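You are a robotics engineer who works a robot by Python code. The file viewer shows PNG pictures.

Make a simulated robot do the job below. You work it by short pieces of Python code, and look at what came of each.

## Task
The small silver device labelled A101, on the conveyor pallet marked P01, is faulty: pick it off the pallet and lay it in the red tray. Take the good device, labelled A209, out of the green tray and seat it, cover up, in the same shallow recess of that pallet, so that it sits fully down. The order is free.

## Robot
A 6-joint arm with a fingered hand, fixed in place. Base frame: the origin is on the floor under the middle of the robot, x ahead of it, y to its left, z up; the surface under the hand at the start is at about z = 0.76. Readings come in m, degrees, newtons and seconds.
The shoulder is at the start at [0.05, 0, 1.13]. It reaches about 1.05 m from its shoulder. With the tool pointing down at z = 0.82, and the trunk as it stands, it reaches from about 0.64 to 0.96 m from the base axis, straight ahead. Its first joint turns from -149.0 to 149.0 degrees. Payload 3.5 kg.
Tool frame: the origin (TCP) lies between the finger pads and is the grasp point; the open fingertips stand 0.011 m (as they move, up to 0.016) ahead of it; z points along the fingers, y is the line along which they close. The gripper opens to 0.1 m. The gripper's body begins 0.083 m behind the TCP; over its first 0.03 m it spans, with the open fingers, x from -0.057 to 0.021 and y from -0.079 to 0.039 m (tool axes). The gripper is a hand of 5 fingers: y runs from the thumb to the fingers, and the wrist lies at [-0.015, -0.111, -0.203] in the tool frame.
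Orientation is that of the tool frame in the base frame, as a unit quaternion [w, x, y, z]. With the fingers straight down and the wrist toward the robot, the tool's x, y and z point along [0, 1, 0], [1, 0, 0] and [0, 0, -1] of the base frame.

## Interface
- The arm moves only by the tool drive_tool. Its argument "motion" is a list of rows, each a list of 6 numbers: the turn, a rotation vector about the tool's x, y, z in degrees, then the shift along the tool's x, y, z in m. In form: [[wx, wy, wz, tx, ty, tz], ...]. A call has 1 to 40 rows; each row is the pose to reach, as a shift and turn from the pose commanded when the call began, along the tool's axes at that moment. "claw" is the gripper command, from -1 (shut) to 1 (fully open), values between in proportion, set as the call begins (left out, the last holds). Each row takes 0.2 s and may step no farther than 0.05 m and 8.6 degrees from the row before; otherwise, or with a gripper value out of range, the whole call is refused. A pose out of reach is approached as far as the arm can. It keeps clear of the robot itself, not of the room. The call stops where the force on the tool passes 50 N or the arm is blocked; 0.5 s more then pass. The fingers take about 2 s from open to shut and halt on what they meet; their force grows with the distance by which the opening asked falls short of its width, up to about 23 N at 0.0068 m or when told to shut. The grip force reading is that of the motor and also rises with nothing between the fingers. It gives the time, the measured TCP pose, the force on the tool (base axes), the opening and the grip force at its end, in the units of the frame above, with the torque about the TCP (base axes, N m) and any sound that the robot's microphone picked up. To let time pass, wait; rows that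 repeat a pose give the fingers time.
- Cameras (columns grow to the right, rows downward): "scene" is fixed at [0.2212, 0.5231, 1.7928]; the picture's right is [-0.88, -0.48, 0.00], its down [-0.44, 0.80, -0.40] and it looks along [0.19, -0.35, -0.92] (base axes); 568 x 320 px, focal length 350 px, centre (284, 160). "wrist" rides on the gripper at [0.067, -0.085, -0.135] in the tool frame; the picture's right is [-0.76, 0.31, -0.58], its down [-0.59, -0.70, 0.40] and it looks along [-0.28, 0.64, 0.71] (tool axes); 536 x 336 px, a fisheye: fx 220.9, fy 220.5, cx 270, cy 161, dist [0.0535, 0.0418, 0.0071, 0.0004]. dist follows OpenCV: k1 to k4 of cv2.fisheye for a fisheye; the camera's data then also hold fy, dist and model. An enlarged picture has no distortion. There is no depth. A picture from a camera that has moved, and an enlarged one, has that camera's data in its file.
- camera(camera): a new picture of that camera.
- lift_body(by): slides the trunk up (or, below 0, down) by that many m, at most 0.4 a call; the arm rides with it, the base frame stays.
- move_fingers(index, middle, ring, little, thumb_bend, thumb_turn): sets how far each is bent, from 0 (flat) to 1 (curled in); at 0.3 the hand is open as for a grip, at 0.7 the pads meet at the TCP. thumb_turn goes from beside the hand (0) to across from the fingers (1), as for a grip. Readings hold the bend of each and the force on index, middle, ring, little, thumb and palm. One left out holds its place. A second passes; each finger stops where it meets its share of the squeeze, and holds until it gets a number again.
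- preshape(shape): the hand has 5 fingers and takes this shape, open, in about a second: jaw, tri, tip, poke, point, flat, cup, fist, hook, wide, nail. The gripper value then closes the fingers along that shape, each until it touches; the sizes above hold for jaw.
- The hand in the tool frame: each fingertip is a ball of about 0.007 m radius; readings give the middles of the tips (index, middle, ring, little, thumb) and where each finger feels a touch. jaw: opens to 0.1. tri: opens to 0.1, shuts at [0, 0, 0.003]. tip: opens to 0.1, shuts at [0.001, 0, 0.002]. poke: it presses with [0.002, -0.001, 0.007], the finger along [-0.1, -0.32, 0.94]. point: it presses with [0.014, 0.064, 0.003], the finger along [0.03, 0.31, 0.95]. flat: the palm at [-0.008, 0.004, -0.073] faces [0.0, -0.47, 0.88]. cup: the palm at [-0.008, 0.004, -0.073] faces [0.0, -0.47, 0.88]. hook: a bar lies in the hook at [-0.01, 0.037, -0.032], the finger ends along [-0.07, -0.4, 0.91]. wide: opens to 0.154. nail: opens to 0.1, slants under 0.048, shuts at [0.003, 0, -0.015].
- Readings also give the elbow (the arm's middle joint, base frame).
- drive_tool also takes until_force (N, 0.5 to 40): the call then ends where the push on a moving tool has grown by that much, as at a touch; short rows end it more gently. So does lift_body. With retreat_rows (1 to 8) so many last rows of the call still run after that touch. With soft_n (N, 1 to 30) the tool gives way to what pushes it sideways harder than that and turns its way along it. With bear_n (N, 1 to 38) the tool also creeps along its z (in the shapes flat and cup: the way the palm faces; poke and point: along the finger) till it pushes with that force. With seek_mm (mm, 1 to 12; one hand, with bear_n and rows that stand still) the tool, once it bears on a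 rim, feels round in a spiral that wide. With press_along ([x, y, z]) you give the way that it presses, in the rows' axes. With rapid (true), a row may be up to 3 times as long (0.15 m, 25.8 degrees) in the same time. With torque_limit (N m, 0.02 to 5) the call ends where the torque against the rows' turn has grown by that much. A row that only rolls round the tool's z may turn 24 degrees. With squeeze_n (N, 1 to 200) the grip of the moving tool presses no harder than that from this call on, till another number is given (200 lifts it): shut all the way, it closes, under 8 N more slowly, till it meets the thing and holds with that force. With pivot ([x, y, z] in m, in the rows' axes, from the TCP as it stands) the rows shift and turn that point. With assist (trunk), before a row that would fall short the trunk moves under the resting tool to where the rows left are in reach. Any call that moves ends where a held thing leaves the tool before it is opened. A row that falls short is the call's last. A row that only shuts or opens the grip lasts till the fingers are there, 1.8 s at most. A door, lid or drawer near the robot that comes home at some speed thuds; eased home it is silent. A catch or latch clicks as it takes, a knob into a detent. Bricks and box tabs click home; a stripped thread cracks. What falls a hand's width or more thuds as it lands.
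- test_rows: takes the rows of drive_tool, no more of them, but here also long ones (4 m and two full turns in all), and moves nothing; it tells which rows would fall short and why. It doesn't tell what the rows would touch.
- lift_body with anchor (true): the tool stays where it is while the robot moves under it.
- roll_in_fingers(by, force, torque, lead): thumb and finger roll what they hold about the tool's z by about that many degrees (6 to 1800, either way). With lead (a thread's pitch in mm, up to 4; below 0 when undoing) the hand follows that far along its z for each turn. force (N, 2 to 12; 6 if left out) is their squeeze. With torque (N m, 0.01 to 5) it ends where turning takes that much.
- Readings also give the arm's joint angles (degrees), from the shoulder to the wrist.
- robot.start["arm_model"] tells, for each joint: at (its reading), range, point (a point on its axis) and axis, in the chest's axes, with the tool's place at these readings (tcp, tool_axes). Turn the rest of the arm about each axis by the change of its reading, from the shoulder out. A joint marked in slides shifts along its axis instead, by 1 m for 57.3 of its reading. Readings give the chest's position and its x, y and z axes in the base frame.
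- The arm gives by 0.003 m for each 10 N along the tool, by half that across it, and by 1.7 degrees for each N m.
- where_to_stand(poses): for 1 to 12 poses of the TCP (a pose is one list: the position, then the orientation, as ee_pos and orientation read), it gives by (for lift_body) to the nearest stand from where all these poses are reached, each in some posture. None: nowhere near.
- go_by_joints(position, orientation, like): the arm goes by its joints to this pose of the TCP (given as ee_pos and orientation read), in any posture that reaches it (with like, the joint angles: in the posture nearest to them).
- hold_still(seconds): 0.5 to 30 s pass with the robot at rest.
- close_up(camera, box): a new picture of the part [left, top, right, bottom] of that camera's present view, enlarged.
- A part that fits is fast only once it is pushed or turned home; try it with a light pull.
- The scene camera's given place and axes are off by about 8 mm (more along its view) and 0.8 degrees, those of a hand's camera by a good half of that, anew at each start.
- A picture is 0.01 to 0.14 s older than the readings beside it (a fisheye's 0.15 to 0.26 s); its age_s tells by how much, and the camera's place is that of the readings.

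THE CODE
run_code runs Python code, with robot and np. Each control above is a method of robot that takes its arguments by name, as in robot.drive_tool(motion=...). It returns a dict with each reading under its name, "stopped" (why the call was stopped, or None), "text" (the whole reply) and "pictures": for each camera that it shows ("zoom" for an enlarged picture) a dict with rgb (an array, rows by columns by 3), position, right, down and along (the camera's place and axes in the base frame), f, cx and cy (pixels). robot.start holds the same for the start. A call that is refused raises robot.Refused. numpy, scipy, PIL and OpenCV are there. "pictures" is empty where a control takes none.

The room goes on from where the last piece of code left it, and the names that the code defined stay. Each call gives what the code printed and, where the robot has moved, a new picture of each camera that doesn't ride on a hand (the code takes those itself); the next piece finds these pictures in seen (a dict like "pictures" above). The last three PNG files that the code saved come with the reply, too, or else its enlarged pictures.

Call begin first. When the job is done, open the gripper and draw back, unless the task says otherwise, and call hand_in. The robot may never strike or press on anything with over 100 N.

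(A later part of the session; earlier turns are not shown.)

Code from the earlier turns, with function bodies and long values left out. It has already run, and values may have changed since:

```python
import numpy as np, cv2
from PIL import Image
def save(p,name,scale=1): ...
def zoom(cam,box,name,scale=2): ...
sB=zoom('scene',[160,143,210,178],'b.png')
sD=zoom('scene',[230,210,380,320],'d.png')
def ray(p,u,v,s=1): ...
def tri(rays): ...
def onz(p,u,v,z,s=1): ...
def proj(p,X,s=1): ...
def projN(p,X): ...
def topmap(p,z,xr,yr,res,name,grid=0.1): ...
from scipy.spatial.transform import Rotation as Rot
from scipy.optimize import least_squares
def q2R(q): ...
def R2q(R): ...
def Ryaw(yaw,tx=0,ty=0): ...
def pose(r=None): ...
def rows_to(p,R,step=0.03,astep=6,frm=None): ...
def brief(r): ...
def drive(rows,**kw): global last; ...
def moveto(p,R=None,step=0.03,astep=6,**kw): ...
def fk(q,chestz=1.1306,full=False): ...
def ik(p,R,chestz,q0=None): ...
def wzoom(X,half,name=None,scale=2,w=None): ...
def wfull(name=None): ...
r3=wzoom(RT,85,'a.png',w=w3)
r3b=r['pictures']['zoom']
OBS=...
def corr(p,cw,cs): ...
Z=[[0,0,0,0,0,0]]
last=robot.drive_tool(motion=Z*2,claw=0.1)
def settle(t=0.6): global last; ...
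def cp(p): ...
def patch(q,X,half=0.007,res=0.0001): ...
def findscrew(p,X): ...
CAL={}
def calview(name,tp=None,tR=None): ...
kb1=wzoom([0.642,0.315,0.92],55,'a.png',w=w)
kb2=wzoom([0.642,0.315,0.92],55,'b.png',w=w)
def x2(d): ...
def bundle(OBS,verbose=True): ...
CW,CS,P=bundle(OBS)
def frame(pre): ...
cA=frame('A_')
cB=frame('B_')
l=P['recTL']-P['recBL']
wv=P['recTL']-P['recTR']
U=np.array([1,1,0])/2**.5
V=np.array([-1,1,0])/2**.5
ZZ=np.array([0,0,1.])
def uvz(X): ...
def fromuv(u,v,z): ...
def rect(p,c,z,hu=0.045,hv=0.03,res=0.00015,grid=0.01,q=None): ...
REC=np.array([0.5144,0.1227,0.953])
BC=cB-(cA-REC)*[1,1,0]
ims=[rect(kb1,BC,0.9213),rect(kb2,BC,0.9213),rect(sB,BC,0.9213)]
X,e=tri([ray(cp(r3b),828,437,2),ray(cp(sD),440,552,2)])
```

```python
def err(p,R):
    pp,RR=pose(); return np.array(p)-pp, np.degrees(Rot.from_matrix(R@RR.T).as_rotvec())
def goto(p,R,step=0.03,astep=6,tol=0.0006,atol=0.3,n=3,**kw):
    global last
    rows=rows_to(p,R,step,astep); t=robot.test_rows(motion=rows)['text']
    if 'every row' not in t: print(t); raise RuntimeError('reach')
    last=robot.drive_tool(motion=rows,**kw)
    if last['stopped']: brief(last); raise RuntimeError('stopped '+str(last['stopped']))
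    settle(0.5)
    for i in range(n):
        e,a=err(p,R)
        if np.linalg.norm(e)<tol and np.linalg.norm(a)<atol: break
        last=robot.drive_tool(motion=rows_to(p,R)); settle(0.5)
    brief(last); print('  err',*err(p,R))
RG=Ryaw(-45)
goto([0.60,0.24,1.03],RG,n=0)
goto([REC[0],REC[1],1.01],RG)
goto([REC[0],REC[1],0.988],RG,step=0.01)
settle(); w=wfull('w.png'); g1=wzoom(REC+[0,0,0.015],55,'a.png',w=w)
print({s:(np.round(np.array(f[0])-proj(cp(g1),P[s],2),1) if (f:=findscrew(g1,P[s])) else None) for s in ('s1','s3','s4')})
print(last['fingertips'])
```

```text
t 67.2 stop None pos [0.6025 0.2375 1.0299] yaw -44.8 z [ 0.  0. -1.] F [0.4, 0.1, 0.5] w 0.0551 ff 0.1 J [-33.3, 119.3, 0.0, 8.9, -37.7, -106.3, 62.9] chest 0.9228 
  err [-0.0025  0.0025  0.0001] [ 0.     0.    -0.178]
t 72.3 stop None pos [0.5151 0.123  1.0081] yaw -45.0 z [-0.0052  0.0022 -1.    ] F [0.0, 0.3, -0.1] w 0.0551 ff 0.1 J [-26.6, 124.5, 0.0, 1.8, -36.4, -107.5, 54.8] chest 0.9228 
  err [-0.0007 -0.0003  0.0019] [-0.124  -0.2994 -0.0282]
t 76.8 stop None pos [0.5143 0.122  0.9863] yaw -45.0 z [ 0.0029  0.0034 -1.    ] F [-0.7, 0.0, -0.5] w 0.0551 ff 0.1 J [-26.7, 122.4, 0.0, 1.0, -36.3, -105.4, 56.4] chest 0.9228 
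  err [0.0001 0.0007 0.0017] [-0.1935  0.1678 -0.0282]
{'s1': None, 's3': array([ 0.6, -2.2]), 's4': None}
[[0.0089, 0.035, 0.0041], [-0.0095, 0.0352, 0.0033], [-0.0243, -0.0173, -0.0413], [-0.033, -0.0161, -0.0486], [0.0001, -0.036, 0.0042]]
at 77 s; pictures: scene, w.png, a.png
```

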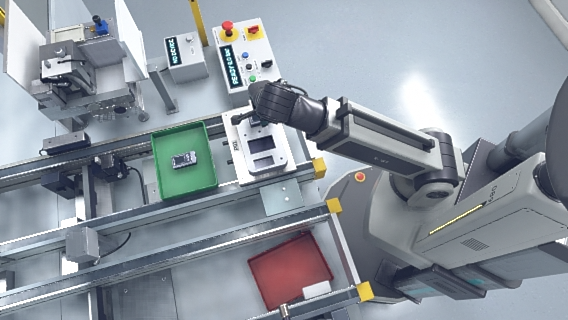

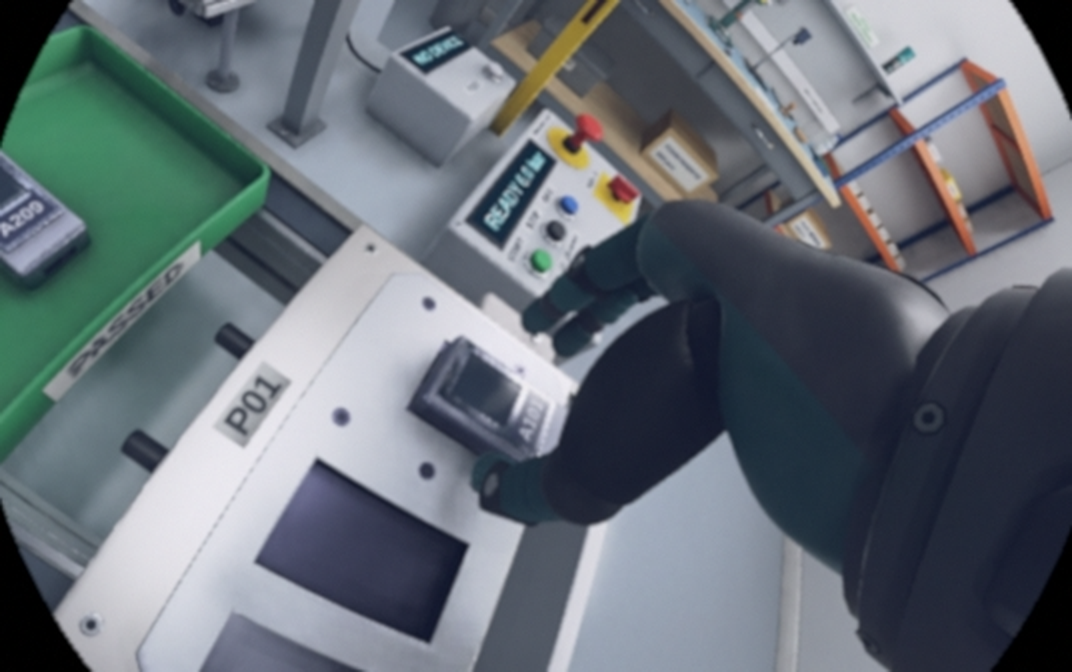

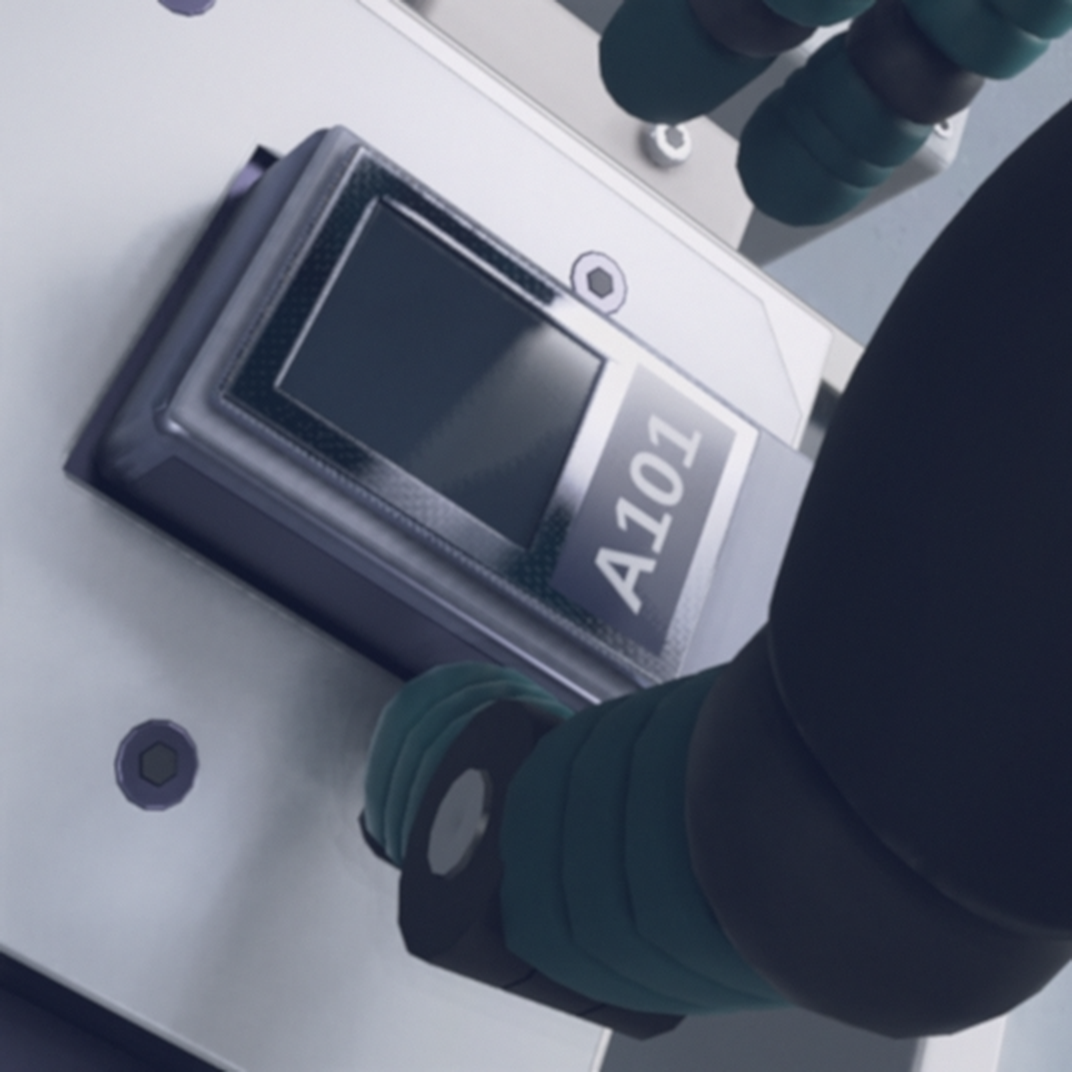

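```python
last=robot.lift_body(by=-0.02,anchor=True); settle(); brief(last)
goto([REC[0],REC[1],0.976],RG,step=0.005,n=0)
e,a=err([REC[0],REC[1],0.976],RG)
drive([[0,0,0,0,0,0.001*(i+1)] for i in range(16)],until_force=2.0)
print(last['text'])
settle(); print(last['text'])
```

```text
t 79.1 stop None pos [0.5138 0.1214 0.9867] yaw -45.0 z [ 0.0029  0.0034 -1.    ] F [0.9, 0.4, 1.0] w 0.0551 ff 0.1 J [-26.7, 124.8, 0.0, 1.8, -36.7, -107.3, 54.9] chest 0.8976 
t 80.7 stop None pos [0.5148 0.1232 0.9769] yaw -45.0 z [ 0.0029  0.0034 -1.    ] F [-0.1, -0.3, 0.8] w 0.0551 ff 0.1 J [-26.7, 123.8, 0.0, 1.5, -36.5, -106.5, 55.6] chest 0.8976 
  err [-0.0004 -0.0005 -0.0009] [-0.1935  0.1678 -0.0282]
t 84.0 stop stopped in row 14: the force on the tool changed by as much as was asked; the commanded pose now lies on the row's line, as far along as the tool got pos [0.5143 0.1248 0.9644] yaw -45.0 z [ 0.0029  0.0034 -1.    ] F [0.2, 0.4, 0.1] w 0.0552 ff 0.1 J [-26.9, 122.6, 0.0, 1.2, -36.4, -105.6, 56.5] chest 0.8976 
time: 84.0
ee_pos: [0.5143, 0.1248, 0.9644]
orientation: [-0.001, 0.924, 0.383, 0.002]
force: [0.2, 0.4, 0.1]
torque: [0.03, 0.0, 0.0]
grip_width: 0.0552
finger_force: 0.1
shape: tri
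bend: [0.48, 0.48, 0.94, 0.96, 0.48, 1.0]
finger forces: [0.1, 0.1, 0.0, 0.0, 0.0, 0.0]
fingertips: [[0.0089, 0.035, 0.0041], [-0.0095, 0.0352, 0.0033], [-0.0243, -0.0173, -0.0413], [-0.033, -0.0161, -0.0486], [0.0001, -0.036, 0.0042]]
joint angles: [-26.9, 122.6, 0.0, 1.2, -36.4, -105.6, 56.5]
elbow: [0.3539, 0.1536, 1.111]
joints allow a turn about the tool's z of: [20.0, -10.0]
trunk travel left (down, up): [-0.393, 0.317]
chest position: [-0.0022, 0.0019, 0.8976]
chest axes: [[1.0, 0.0, 0.001], [0.0, 1.0, -0.0011], [-0.001, 0.0011, 1.0]]
stopped in row 14: the force on the tool changed by as much as was asked; the commanded pose now lies on the row's line, as far along as the tool got
time: 84.6
ee_pos: [0.5143, 0.1248, 0.9644]
orientation: [-0.001, 0.924, 0.383, 0.002]
force: [-0.4, 0.7, -1.0]
mean force: [0.3, 0.59, -0.18]
torque: [-0.02, -0.01, 0.0]
grip_width: 0.0552
finger_force: 0.0
shape: tri
bend: [0.48, 0.48, 0.94, 0.96, 0.48, 1.0]
finger forces: [0.0, 0.0, 0.0, 0.0, 0.0, 0.1]
fingertips: [[0.0089, 0.035, 0.0041], [-0.0095, 0.0352, 0.0033], [-0.0243, -0.0173, -0.0413], [-0.033, -0.0161, -0.0486], [0.0001, -0.036, 0.0042]]
joint angles: [-26.9, 122.6, 0.0, 1.2, -36.4, -105.6, 56.5]
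elbow: [0.3539, 0.1536, 1.111]
trunk travel left (down, up): [-0.393, 0.317]
chest position: [-0.0022, 0.0019, 0.8976]
chest axes: [[1.0, 0.0, 0.001], [0.0, 1.0, -0.001], [-0.001, 0.001, 1.0]]
at 85 s; pictures: scene
```

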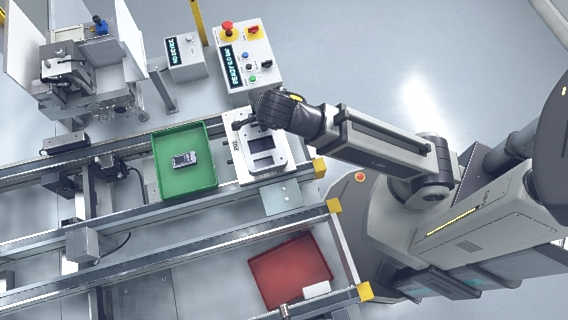

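```python
def nudge(d,**kw):
    global last
    R=pose()[1]; dd=R.T@np.array(d,float); n=int(max(1,np.ceil(np.linalg.norm(dd)/0.004)))
    last=robot.drive_tool(motion=[[0,0,0]+[float(x) for x in dd*(i+1)/n] for i in range(n)],**kw); st=last['stopped']; settle(0.5); brief(last)
    if st: print('STOP',st)
nudge([0,-0.0015,0.0018])
w=wfull('w.png'); g2=wzoom(REC+[0,0,0.015],55,'a.png',w=w)
def overlay(p,pts,name,scale=2,lines=()):
    im=np.array(Image.fromarray(p['rgb']).resize((p['rgb'].shape[1]*scale,p['rgb'].shape[0]*scale),Image.LANCZOS)); q=cp(p)
    for X in pts:
        u,v=proj(q,X,scale); cv2.drawMarker(im,(int(round(u)),int(round(v))),(255,0,0),cv2.MARKER_CROSS,11,1)
    for L,col in lines:
        uv=np.array([proj(q,X,scale) for X in L]).round().astype(np.int32); cv2.polylines(im,[uv],True,col,1,cv2.LINE_AA)
    Image.fromarray(im).save(name)
def tips():
    p,R=pose(); return [p+R@np.array(t) for t in last['fingertips']]
overlay(g2,[P[k] for k in ('A_TL','A_TR','A_BL','A_BR','s1','s2','s3','recTL','recTR')]+[tips()[i] for i in (0,1,4)],'a.png')
```

```text
t 85.7 stop None pos [0.5146 0.1213 0.9658] yaw -45.0 z [ 0.0029  0.0034 -1.    ] F [0.9, -0.3, 0.1] w 0.0552 ff 0.1 J [-26.6, 122.8, 0.0, 1.1, -36.4, -105.7, 56.1] chest 0.8976
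at 86 s; pictures: scene, w.png, a.png
```

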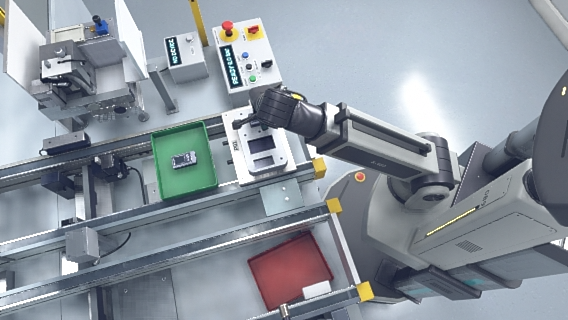

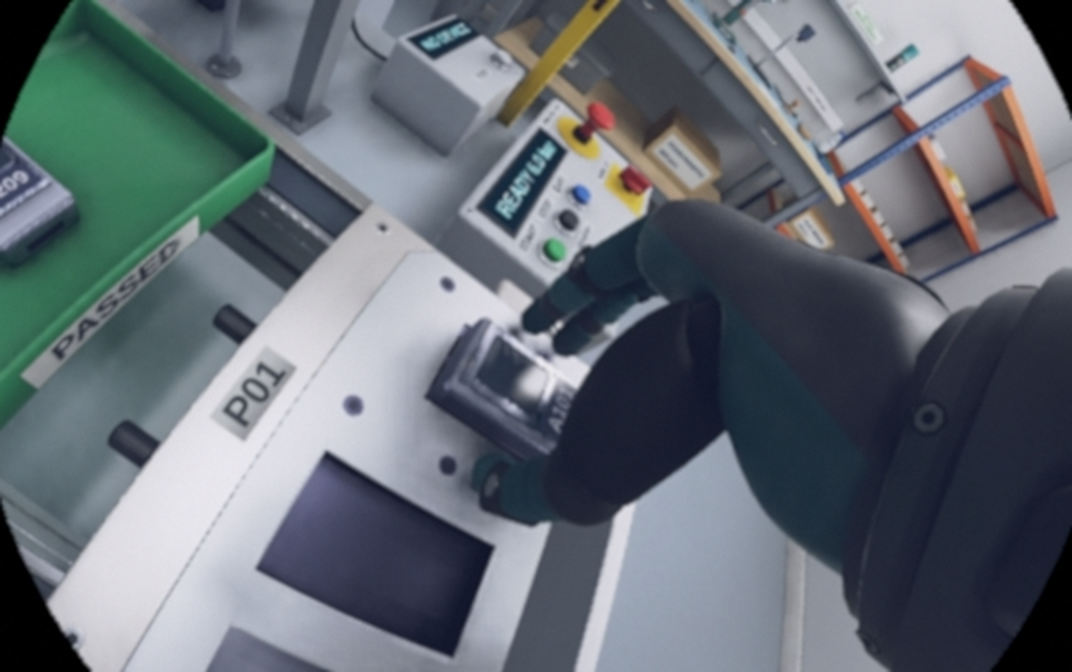

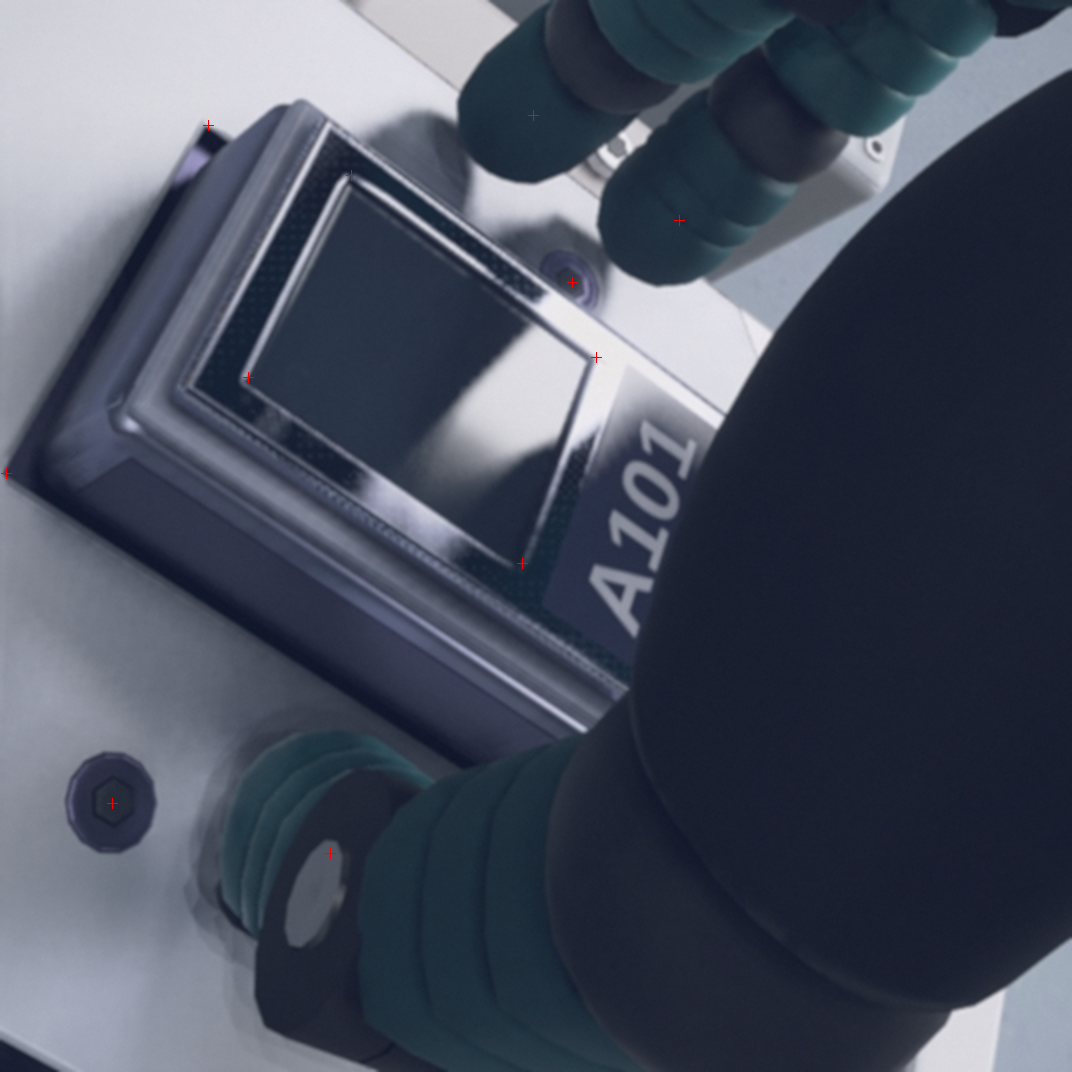

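```python
last=robot.drive_tool(motion=Z*4,claw=-1,squeeze_n=12); settle(0.6); brief(last); print(last['finger forces'],last['fingertips'],last['mean force'] if 'mean force' in last else '')
GA=pose()
w=wfull(); g3=wzoom(REC+[0,0,0.015],55,None,w=w)
overlay(g3,[P[k] for k in ('A_TL','A_TR','A_BL','A_BR','s1','s2','s3','recTL','recTR')],'a.png')
```

```text
t 88.6 stop None pos [0.5146 0.1213 0.9657] yaw -45.0 z [ 0.0029  0.0034 -1.    ] F [-0.2, 0.1, 0.4] w 0.0298 ff 11.9 J [-26.7, 122.8, 0.0, 1.1, -36.4, -105.7, 56.1] chest 0.8976 
[7.7, 4.6, 0.1, 0.1, 12.3, 0.1] [[0.0094, 0.0202, 0.0041], [-0.0092, 0.0207, 0.0031], [-0.0226, -0.0206, -0.0542], [-0.0325, -0.0168, -0.0626], [-0.0006, -0.0251, 0.0036]] [0.09, -0.05, 0.02]
at 89 s; pictures: scene, a.png
```

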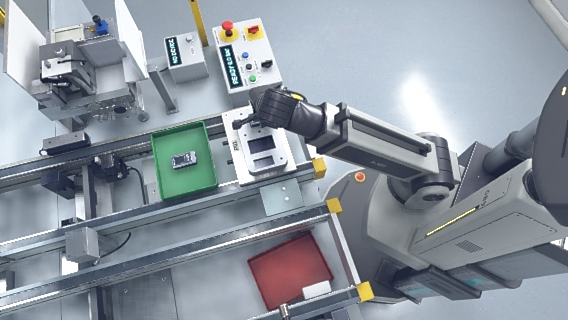

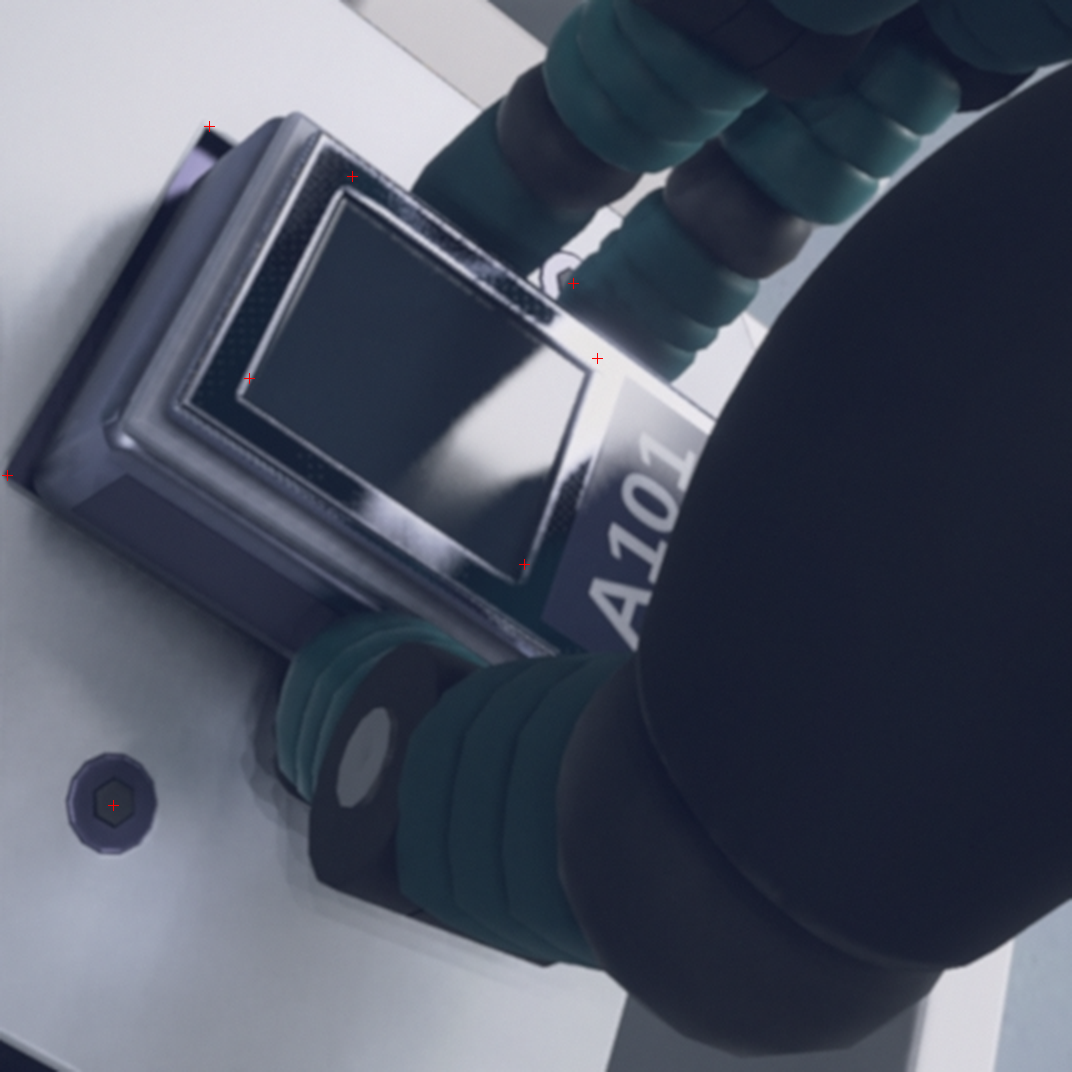

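```python
drive([[0,0,0,0,0,-0.002*(i+1)] for i in range(6)],until_force=8)
drive([[0,0,0,0,0,-0.008*(i+1)] for i in range(5)])
settle(1.0); print(last['finger forces'],last['mean force'],last['grip_width'])
w=wfull('w.png'); g4=wzoom(pose()[0],55,'a.png',w=w)
```

```text
t 90.1 stop None pos [0.5138 0.1219 0.977 ] yaw -45.0 z [ 0.0029  0.0034 -1.    ] F [0.1, -0.6, -0.9] w 0.0298 ff 11.9 J [-26.7, 123.9, 0.0, 1.4, -36.6, -106.6, 55.5] chest 0.8976 
t 91.5 stop None pos [0.5137 0.1209 1.0176] yaw -45.0 z [ 0.0029  0.0034 -1.    ] F [-1.2, 0.0, 0.3] w 0.0298 ff 11.6 J [-26.5, 127.6, 0.0, 2.8, -37.2, -109.4, 53.1] chest 0.8976 
[7.3, 4.8, 0.0, 0.0, 12.4, 0.0] [0.17, -0.1, -0.2] 0.0298
at 93 s; pictures: scene, w.png, a.png
```

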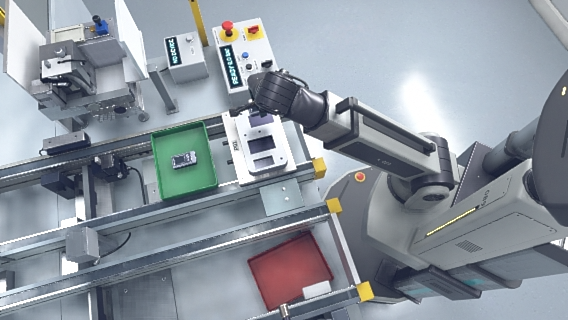

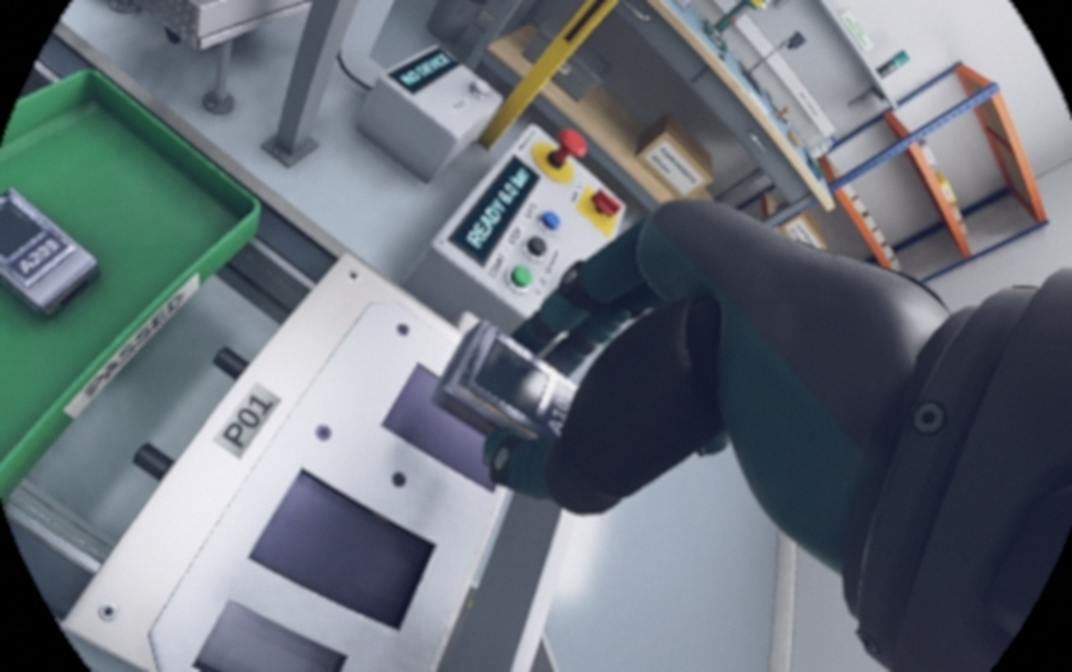

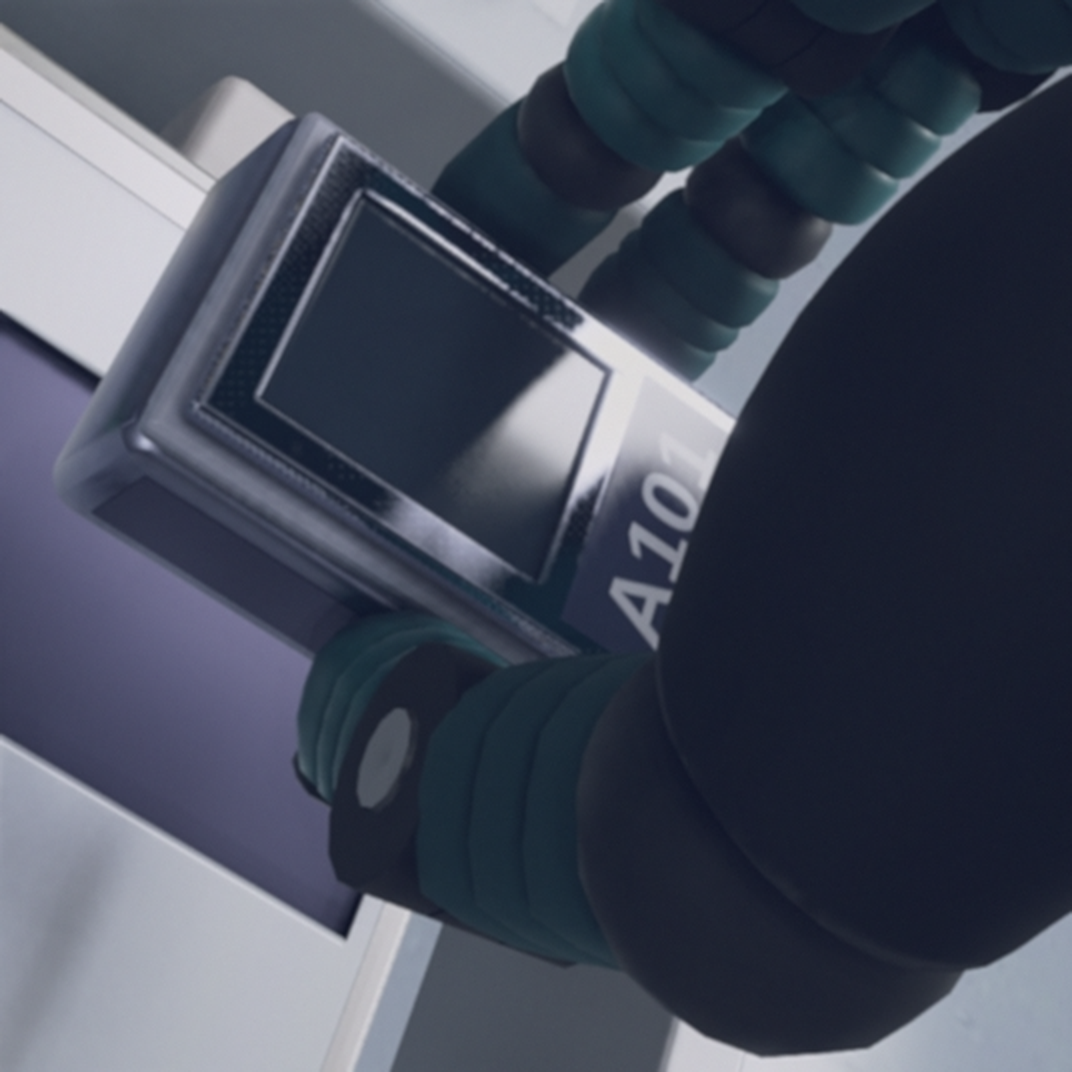

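```python
BOX={'near':([0.31,-0.021,0.855],[3,0.021,0.907]),'far':([0.31,0.199,0.855],[3,0.241,0.907]),'cross':([0.32,0,0.85],[0.347,0.22,0.905]),
'block':([0.40,0.169,0.85],[0.47,0.2,0.89]),'wall':([0.42,0.243,0.7],[3,0.5,2.5]),'stub':([0.515,0.195,1.128],[0.539,0.3,1.152]),
'conv1':([0.31,-0.33,0.85],[3,-0.1,0.936]),'pallet':([0.39,-0.33,0.9],[0.56,-0.11,0.954])}
def boxpts(lo,hi,n=4):
    g=[np.linspace(lo[i],hi[i],n) for i in range(3)]; return np.stack(np.meshgrid(*g),-1).reshape(-1,3)
def clear(p,R,cz,q0):
    q,ok=ik(p,R,cz,q0); pts=fk(q,cz,True)[2]; S=[]
    for nm,lo,hi in [('dev',[-.031,-.02,-.005],[.031,.018,.017]),('fing',[-.058,-.055,-.083],[.024,.055,-.02]),('body',[-.057,-.079,-.113],[.021,.039,-.083])]:
        S+=[(nm,p+R@x,0) for x in boxpts(lo,hi)]
    S+=[('neck',p+R@(np.array([-.015,-.04,-.11])*(1-t)+t*np.array([-.015,-.111,-.203])),0.04) for t in np.linspace(0,1,6)]
    S+=[('cam',p+R@np.array([.067,-.085,-.135]),0.022),('wrist',pts[5],0.05)]
    d=pts[1]-pts[5]; L=np.linalg.norm(d); d/=L
    S+=[('arm',pts[5]+d*s,0.04 if s<0.09 else 0.055 if s<0.2 else 0.075) for s in np.arange(0.02,L,0.02)]
    best=[]
    for b,(lo,hi) in BOX.items():
        m=min((np.linalg.norm(np.maximum(0,np.maximum(np.array(lo)-uvz(x),uvz(x)-np.array(hi))))-r,nm) for nm,x,r in S); best.append((round(float(m[0]),3),b,m[1]))
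    return q,ok,sorted(best)[:3]
WP=[(np.array([0.56,0.28,1.02]),Ryaw(-45)),(fromuv(0.65,0.0,1.0),Ryaw(-80,12)),(fromuv(0.65,0.095,0.96),Ryaw(-100,12)),(fromuv(0.65,0.10,0.85),Ryaw(-100,2)),(fromuv(0.56,0.10,0.825),Ryaw(-100)),(fromuv(0.505,0.097,0.82),Ryaw(-100)),(fromuv(0.505,0.097,0.778),Ryaw(-100))]
def checkpath(WP,cz,q=None):
    q=np.array(last['joint angles']) if q is None else q
    for (p0,Ra),(p1,Rb) in zip(WP[:-1],WP[1:]):
        for t in (0.33,0.67,1):
            p=p0+(p1-p0)*t; R=Ra@Rot.from_rotvec(Rot.from_matrix(Ra.T@Rb).as_rotvec()*t).as_matrix()
            q,ok,c=clear(p,R,cz,q); print(uvz(p),q,ok,c)
checkpath(WP,1.205)
```

```text
[ 0.6125 -0.1327  1.0134] [-45.1  91.8   0.    5.7 -32.8 -97.1  99.2] True [(0.045, 'pallet', 'dev'), (0.059, 'conv1', 'dev'), (0.124, 'near', 'dev')]
[ 0.6315 -0.0653  1.0066] [ -49.8   91.6    0.     7.7  -26.5 -104.1  114.8] True [(0.052, 'conv1', 'dev'), (0.065, 'pallet', 'dev'), (0.086, 'near', 'dev')]
[0.65 0.   1.  ] [ -53.7   91.4    0.     9.6  -18.9 -108.3  130.4] True [(0.073, 'near', 'dev'), (0.082, 'conv1', 'fing'), (0.1, 'pallet', 'fing')]
[0.65   0.0313 0.9868] [ -56.    90.3    0.    10.3  -15.9 -109.9  139.8] True [(0.059, 'near', 'dev'), (0.086, 'stub', 'arm'), (0.093, 'conv1', 'fing')]
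[0.65   0.0636 0.9732] [ -58.2   89.1    0.    11.   -12.5 -111.   149.4] True [(0.047, 'near', 'dev'), (0.063, 'stub', 'arm'), (0.074, 'wall', 'wrist')]
[0.65  0.095 0.96 ] [ -60.3   88.     0.    11.7   -8.9 -111.5  158.7] True [(0.04, 'stub', 'arm'), (0.047, 'wall', 'wrist'), (0.052, 'near', 'dev')]
[0.65   0.0967 0.9237] [ -60.7   84.7    0.    12.6   -9.7 -111.4  159.3] True [(0.028, 'stub', 'arm'), (0.036, 'near', 'fing'), (0.039, 'wall', 'wrist')]
[0.65   0.0983 0.8863] [ -61.2   81.4    0.    13.6  -10.5 -111.4  160. ] True [(0.018, 'stub', 'arm'), (0.023, 'far', 'fing'), (0.025, 'near', 'fing')]
[0.65 0.1  0.85] [ -61.6   78.3    0.    14.7  -11.3 -111.6  160.6] True [(0.014, 'stub', 'arm'), (0.02, 'far', 'fing'), (0.021, 'wall', 'wrist')]
[0.6203 0.1    0.8417] [ -62.4   77.2    0.    13.4  -11.  -111.2  161.6] True [(0.018, 'stub', 'arm'), (0.019, 'wall', 'wrist'), (0.02, 'far', 'fing')]
[0.5897 0.1    0.8332] [ -63.2   75.9    0.    12.   -10.6 -110.7  162.6] True [(0.013, 'far', 'body'), (0.019, 'wall', 'wrist'), (0.027, 'near', 'fing')]
[0.56  0.1   0.825] [ -64.1   74.6    0.    10.7  -10.2 -110.2  163.7] True [(0.007, 'far', 'body'), (0.017, 'wall', 'wrist'), (0.028, 'near', 'fing')]
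[0.5418 0.099  0.8233] [ -64.6   74.     0.     9.8   -9.8 -109.8  164.3] True [(0.008, 'far', 'body'), (0.018, 'wall', 'wrist'), (0.027, 'near', 'fing')]
[0.5231 0.098  0.8216] [ -65.1   73.4    0.     8.8   -9.5 -109.3  164.9] True [(0.009, 'far', 'body'), (0.019, 'wall', 'wrist'), (0.026, 'near', 'fing')]
[0.505 0.097 0.82 ] [ -65.6   72.8    0.     7.9   -9.1 -108.7  165.5] True [(0.01, 'far', 'body'), (0.02, 'wall', 'wrist'), (0.022, 'block', 'fing')]
[0.505  0.097  0.8061] [ -65.6   71.6    0.     8.1   -9.1 -107.5  165.7] True [(0.01, 'far', 'body'), (0.02, 'wall', 'wrist'), (0.022, 'block', 'fing')]
[0.505  0.097  0.7919] [ -65.6   70.3    0.     8.4   -9.  -106.3  165.9] True [(0.01, 'far', 'body'), (0.02, 'wall', 'wrist'), (0.022, 'block', 'fing')]
[0.505 0.097 0.778] [ -65.6   69.2    0.     8.7   -9.  -105.1  166.1] True [(0.01, 'far', 'body'), (0.02, 'wall', 'wrist'), (0.022, 'block', 'fing')]
at 93 s; pictures: none, as the robot has not moved
```

```python
WP=[(np.array([0.56,0.28,1.02]),Ryaw(-45)),(fromuv(0.65,0.0,1.0),Ryaw(-80,12)),(fromuv(0.66,0.088,0.96),Ryaw(-100,10)),(fromuv(0.66,0.09,0.85),Ryaw(-100,7)),(fromuv(0.60,0.091,0.825),Ryaw(-100)),(fromuv(0.50,0.092,0.82),Ryaw(-100))]
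checkpath(WP[2:],1.205,np.array([-60.3,88.,0.,11.7,-8.9,-111.5,158.7]))
goto(*WP[0],step=0.02,n=0)
last=robot.lift_body(by=0.305,anchor=True); settle(); brief(last)
goto(*WP[1],step=0.02,astep=4,n=0)
w=wfull('w.png')
```

```text
[0.66   0.0887 0.9237] [ -59.9   84.8    0.    13.   -10.  -111.   158.4] True [(0.031, 'stub', 'arm'), (0.032, 'near', 'fing'), (0.047, 'wall', 'wrist')]
[0.66   0.0893 0.8863] [ -60.    81.7    0.    13.4  -10.2 -109.   159. ] True [(0.016, 'near', 'fing'), (0.028, 'stub', 'arm'), (0.033, 'far', 'fing')]
[0.66 0.09 0.85] [ -60.2   78.8    0.    14.   -10.3 -107.1  159.6] True [(0.014, 'near', 'fing'), (0.027, 'stub', 'arm'), (0.032, 'far', 'fing')]
[0.6402 0.0903 0.8417] [ -60.9   77.7    0.    13.5  -10.7 -108.3  160.3] True [(0.015, 'near', 'fing'), (0.027, 'stub', 'arm'), (0.031, 'far', 'fing')]
[0.6198 0.0907 0.8332] [ -61.6   76.5    0.    13.1  -11.1 -109.5  161. ] True [(0.017, 'near', 'fing'), (0.022, 'far', 'body'), (0.029, 'stub', 'arm')]
[0.6   0.091 0.825] [ -62.3   75.3    0.    12.6  -11.3 -110.6  161.7] True [(0.016, 'far', 'body'), (0.019, 'near', 'fing'), (0.026, 'wall', 'wrist')]
[0.567  0.0913 0.8233] [ -63.2   74.5    0.    10.9  -10.7 -110.   162.8] True [(0.016, 'far', 'body'), (0.019, 'near', 'fing'), (0.026, 'wall', 'wrist')]
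[0.533  0.0917 0.8216] [ -64.2   73.6    0.     9.2  -10.  -109.3  164. ] True [(0.015, 'far', 'body'), (0.019, 'near', 'fing'), (0.025, 'wall', 'wrist')]
[0.5   0.092 0.82 ] [ -65.3   72.6    0.     7.5   -9.3 -108.5  165.2] True [(0.015, 'far', 'body'), (0.02, 'near', 'fing'), (0.022, 'block', 'fing')]
t 95.2 stop None pos [0.5614 0.2827 1.0187] yaw -44.8 z [ 0.0037  0.0015 -1.    ] F [-1.2, 0.3, -0.7] w 0.029 ff 11.8 J [-39.6, 120.6, 0.0, 9.0, -39.9, -110.8, 66.7] chest 0.8976 
  err [-0.0014 -0.0027  0.0013] [-0.0877  0.2118 -0.178 ]
t 101.7 stop None pos [0.5616 0.2828 1.0186] yaw -45.0 z [-0.0022 -0.0052 -1.    ] F [1.1, 0.4, -0.3] w 0.028 ff 11.9 J [-39.6, 92.0, 0.0, 4.0, -36.8, -88.5, 84.3] chest 1.2042 
t 104.9 stop None pos [0.4572 0.459  1.0012] yaw -80.1 z [-0.0355  0.2026 -0.9786] F [0.2, 0.3, 0.1] w 0.0285 ff 11.8 J [-53.6, 91.7, 0.0, 9.6, -18.7, -108.7, 130.3] chest 1.2032 
  err [ 0.0024  0.0006 -0.0012] [0.1311 0.0159 0.0797]
at 105 s; pictures: scene, w.png
```

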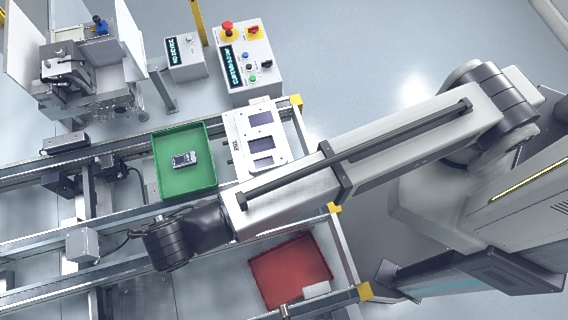

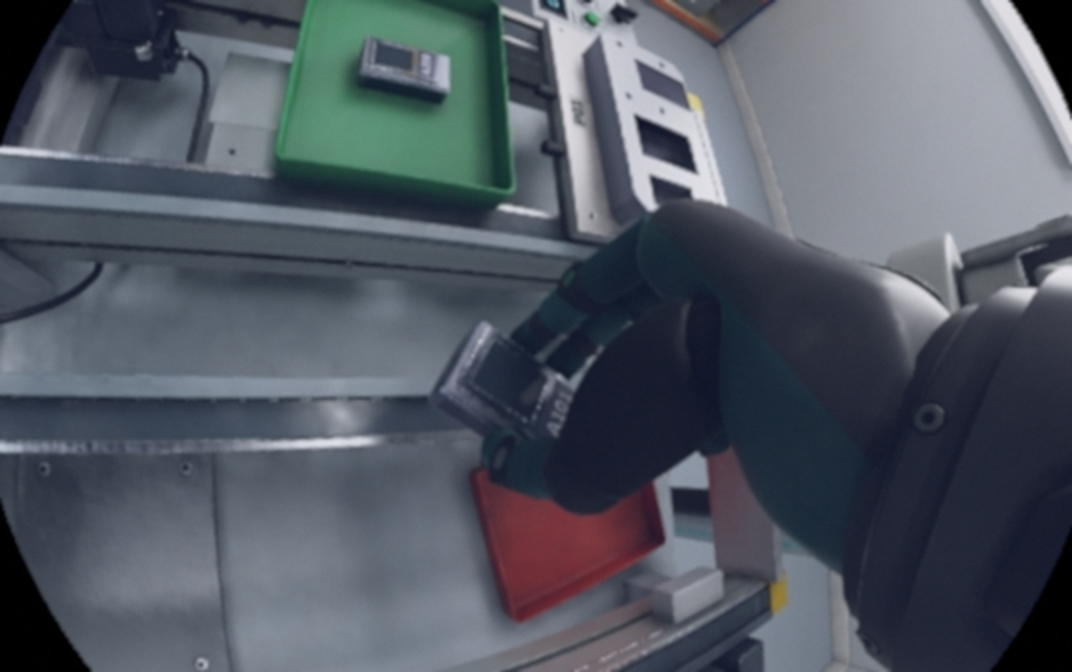

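```python
goto(*WP[2],step=0.012,astep=3,n=0,until_force=10)
w=wfull('w.png'); g5=wzoom(pose()[0],55,'a.png',w=w)
zoom('scene',[130,190,370,320],'c.png'); print(uvz(pose()[0]),last['finger forces'],last['fingertips'])
```

```text
t 108.3 stop stopped in row 7: the held thing left the tool; the commanded pose is now the measured one pos [0.4231 0.5063 0.9735] yaw -93.2 z [ 0.0112  0.187  -0.9823] F [0.4, 0.3, 0.1] w 0.0133 ff 0.0 J [-57.7, 89.2, 0.0, 11.6, -13.3, -111.9, 148.4] chest 1.2032 
Traceback (most recent call last):
  File "code33", line 1, in <module>
    goto(*WP[2],step=0.012,astep=3,n=0,until_force=10)
    ~~~~^^^^^^^^^^^^^^^^^^^^^^^^^^^^^^^^^^^^^^^^^^^^^^
  File "code26", line 8, in goto
    if last['stopped']: brief(last); raise RuntimeError('stopped '+str(last['stopped']))
                                     ^^^^^^^^^^^^^^^^^^^^^^^^^^^^^^^^^^^^^^^^^^^^^^^^^^^
RuntimeError: stopped stopped in row 7: the held thing left the tool; the commanded pose is now the measured one
at 108 s; pictures: scene
```

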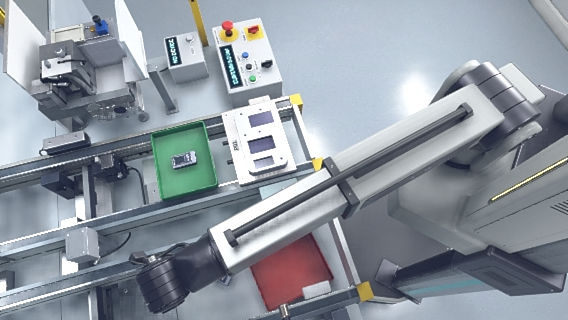

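```python
print(last['text'])
settle(1.0)
w=wfull('w.png'); print(last['text'])
zoom('scene',[130,190,370,320],'c.png');
```

```text
time: 108.3
ee_pos: [0.4231, 0.5063, 0.9735]
orientation: [-0.094, 0.995, -0.028, 0.003]
force: [0.4, 0.3, 0.1]
torque: [-0.01, -0.02, 0.01]
grip_width: 0.0133
finger_force: 0.0
shape: tri
bend: [0.66, 0.64, 0.94, 0.96, 0.66, 1.0]
finger forces: [0.0, 0.0, 0.0, 0.0, 0.0, 0.1]
fingertips: [[0.0086, 0.0132, 0.0027], [-0.0094, 0.0144, 0.0038], [-0.0237, -0.0177, -0.0405], [-0.0338, -0.0156, -0.0489], [0.0003, -0.0145, 0.0037]]
joint angles: [-57.7, 89.2, 0.0, 11.6, -13.3, -111.9, 148.4]
elbow: [0.3599, 0.4909, 1.1928]
joints allow a turn about the tool's z of: [10.0, -300.0]
trunk travel left (down, up): [-0.699, 0.011]
chest position: [-0.0011, 0.0027, 1.2032]
chest axes: [[1.0, 0.0, 0.0011], [0.0, 1.0, -0.0018], [-0.0011, 0.0018, 1.0]]
heard: thud
stopped in row 7: the held thing left the tool; the commanded pose is now the measured one
time: 109.6
ee_pos: [0.4233, 0.5067, 0.9732]
orientation: [-0.095, 0.995, -0.027, 0.003]
force: [-0.3, 0.3, -0.9]
mean force: [-0.28, 0.1, -0.02]
torque: [0.0, 0.0, -0.08]
grip_width: 0.0001
finger_force: 12.1
shape: tri
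bend: [0.71, 0.71, 0.96, 0.99, 0.7, 1.0]
finger forces: [0.0, 0.1, 0.1, 0.0, 0.0, 0.1]
fingertips: [[0.0086, 0.0057, 0.0021], [-0.0068, 0.0029, 0.0028], [-0.0238, -0.0182, -0.0444], [-0.0317, -0.0158, -0.0544], [0.0011, -0.0015, 0.0019]]
joint angles: [-57.8, 89.2, 0.0, 11.6, -13.3, -111.8, 148.4]
elbow: [0.3587, 0.4938, 1.1951]
trunk travel left (down, up): [-0.699, 0.011]
chest position: [-0.0011, 0.0028, 1.2032]
chest axes: [[1.0, 0.0, 0.0011], [0.0, 1.0, -0.0019], [-0.0011, 0.0019, 1.0]]
at 110 s; pictures: scene, w.png, c.png
```

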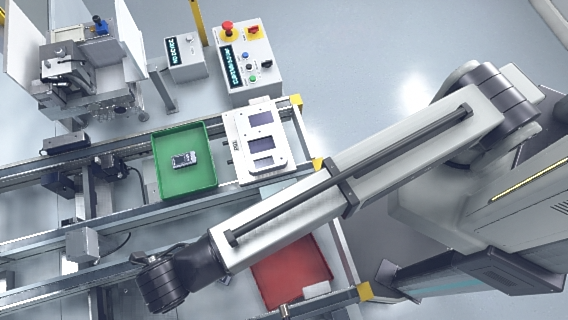

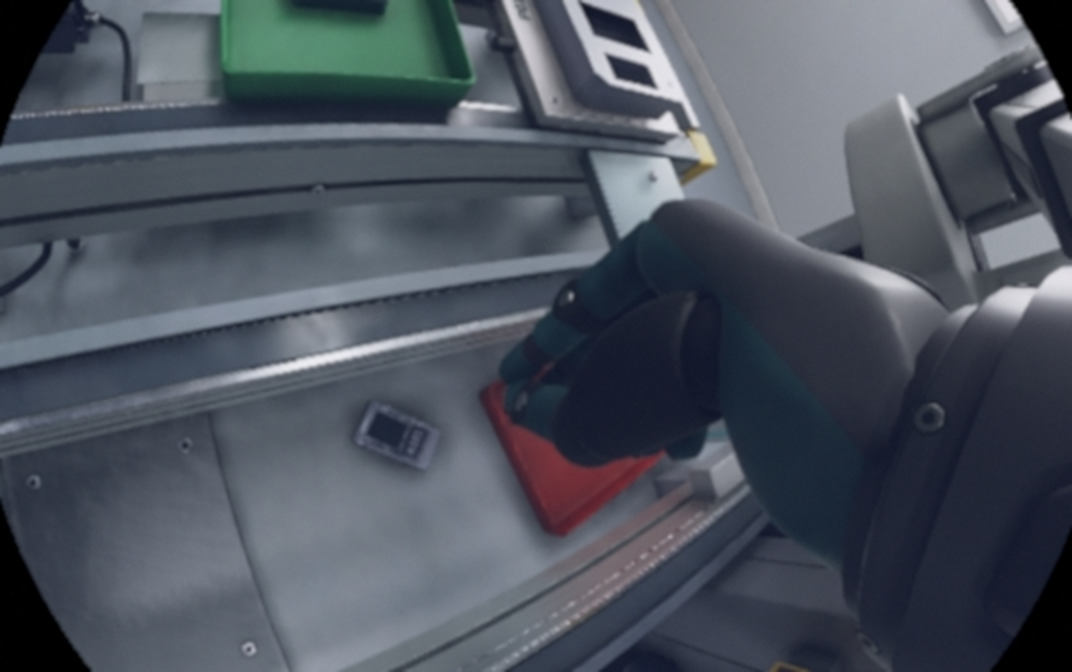

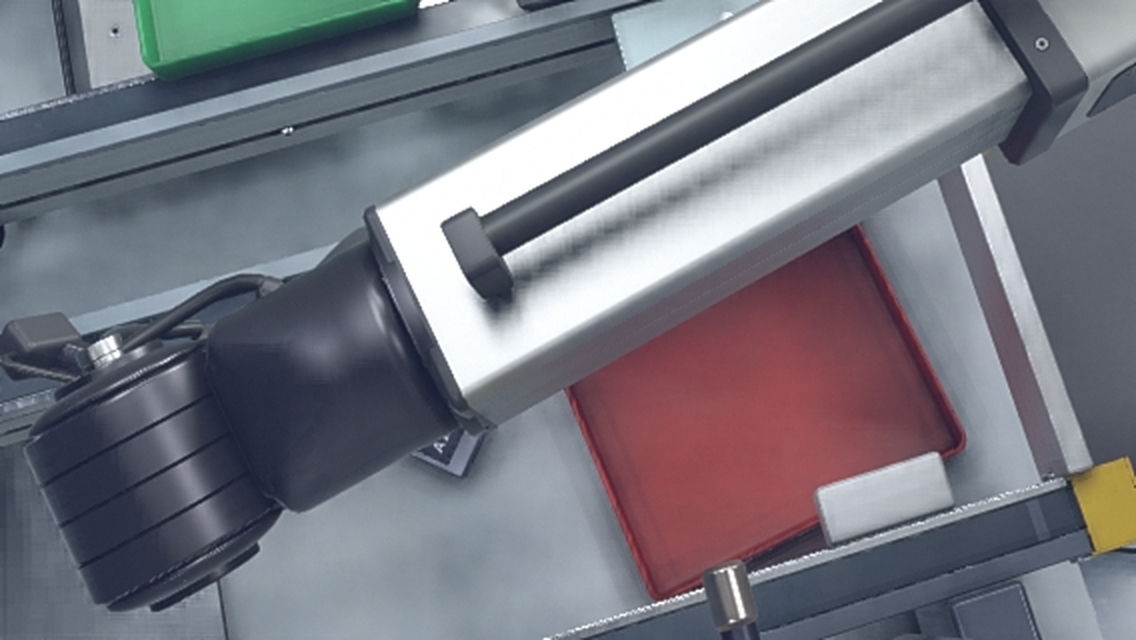

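```python
last=robot.drive_tool(motion=Z*2,claw=0.05); settle(0.8)
w=wfull(); X=onz(cp(w),398,435,0.78,2); print(X,uvz(X))
f1=wzoom(X,40,'a.png',w=w)
def onplane(p,u,v,X0,n,s=2):
    o,d=ray(cp(p),u,v,s); return o+d*((X0-o)@n)/(d@n)
for n,uv in [('dark top L',(135,457)),('dark top R',(540,735)),('dark low',(78,495)),('highlight',(490,645)),('corner glint',(130,425)),('line',(400,565)),('cover side',(183,392))]:
    print(n,uvz(onplane(g2,*uv,REC+V*0.0172,V)-REC*[1,1,0]))
overlay(g2,[],'b.png',lines=[([REC*[1,1,0]+U*a*0.031+V*b*0.01725+ZZ*z for a,b in ((1,1),(1,-1),(-1,-1),(-1,1))],c) for z,c in ((0.968,(255,0,0)),(0.9617,(0,255,0)),(0.953,(255,255,0)))])
```

```text
[0.4252 0.5206 0.78  ] [0.6687 0.0675 0.78  ]
dark top L [0.0272 0.0172 0.9628]
dark top R [-0.0148  0.0172  0.9611]
dark low [0.0271 0.0172 0.952 ]
highlight [-0.0035  0.0172  0.9692]
corner glint [0.0297 0.0172 0.9666]
line [0.0074 0.0172 0.9718]
cover side [0.0296 0.0172 0.9751]
at 112 s; pictures: scene, a.png, b.png
```

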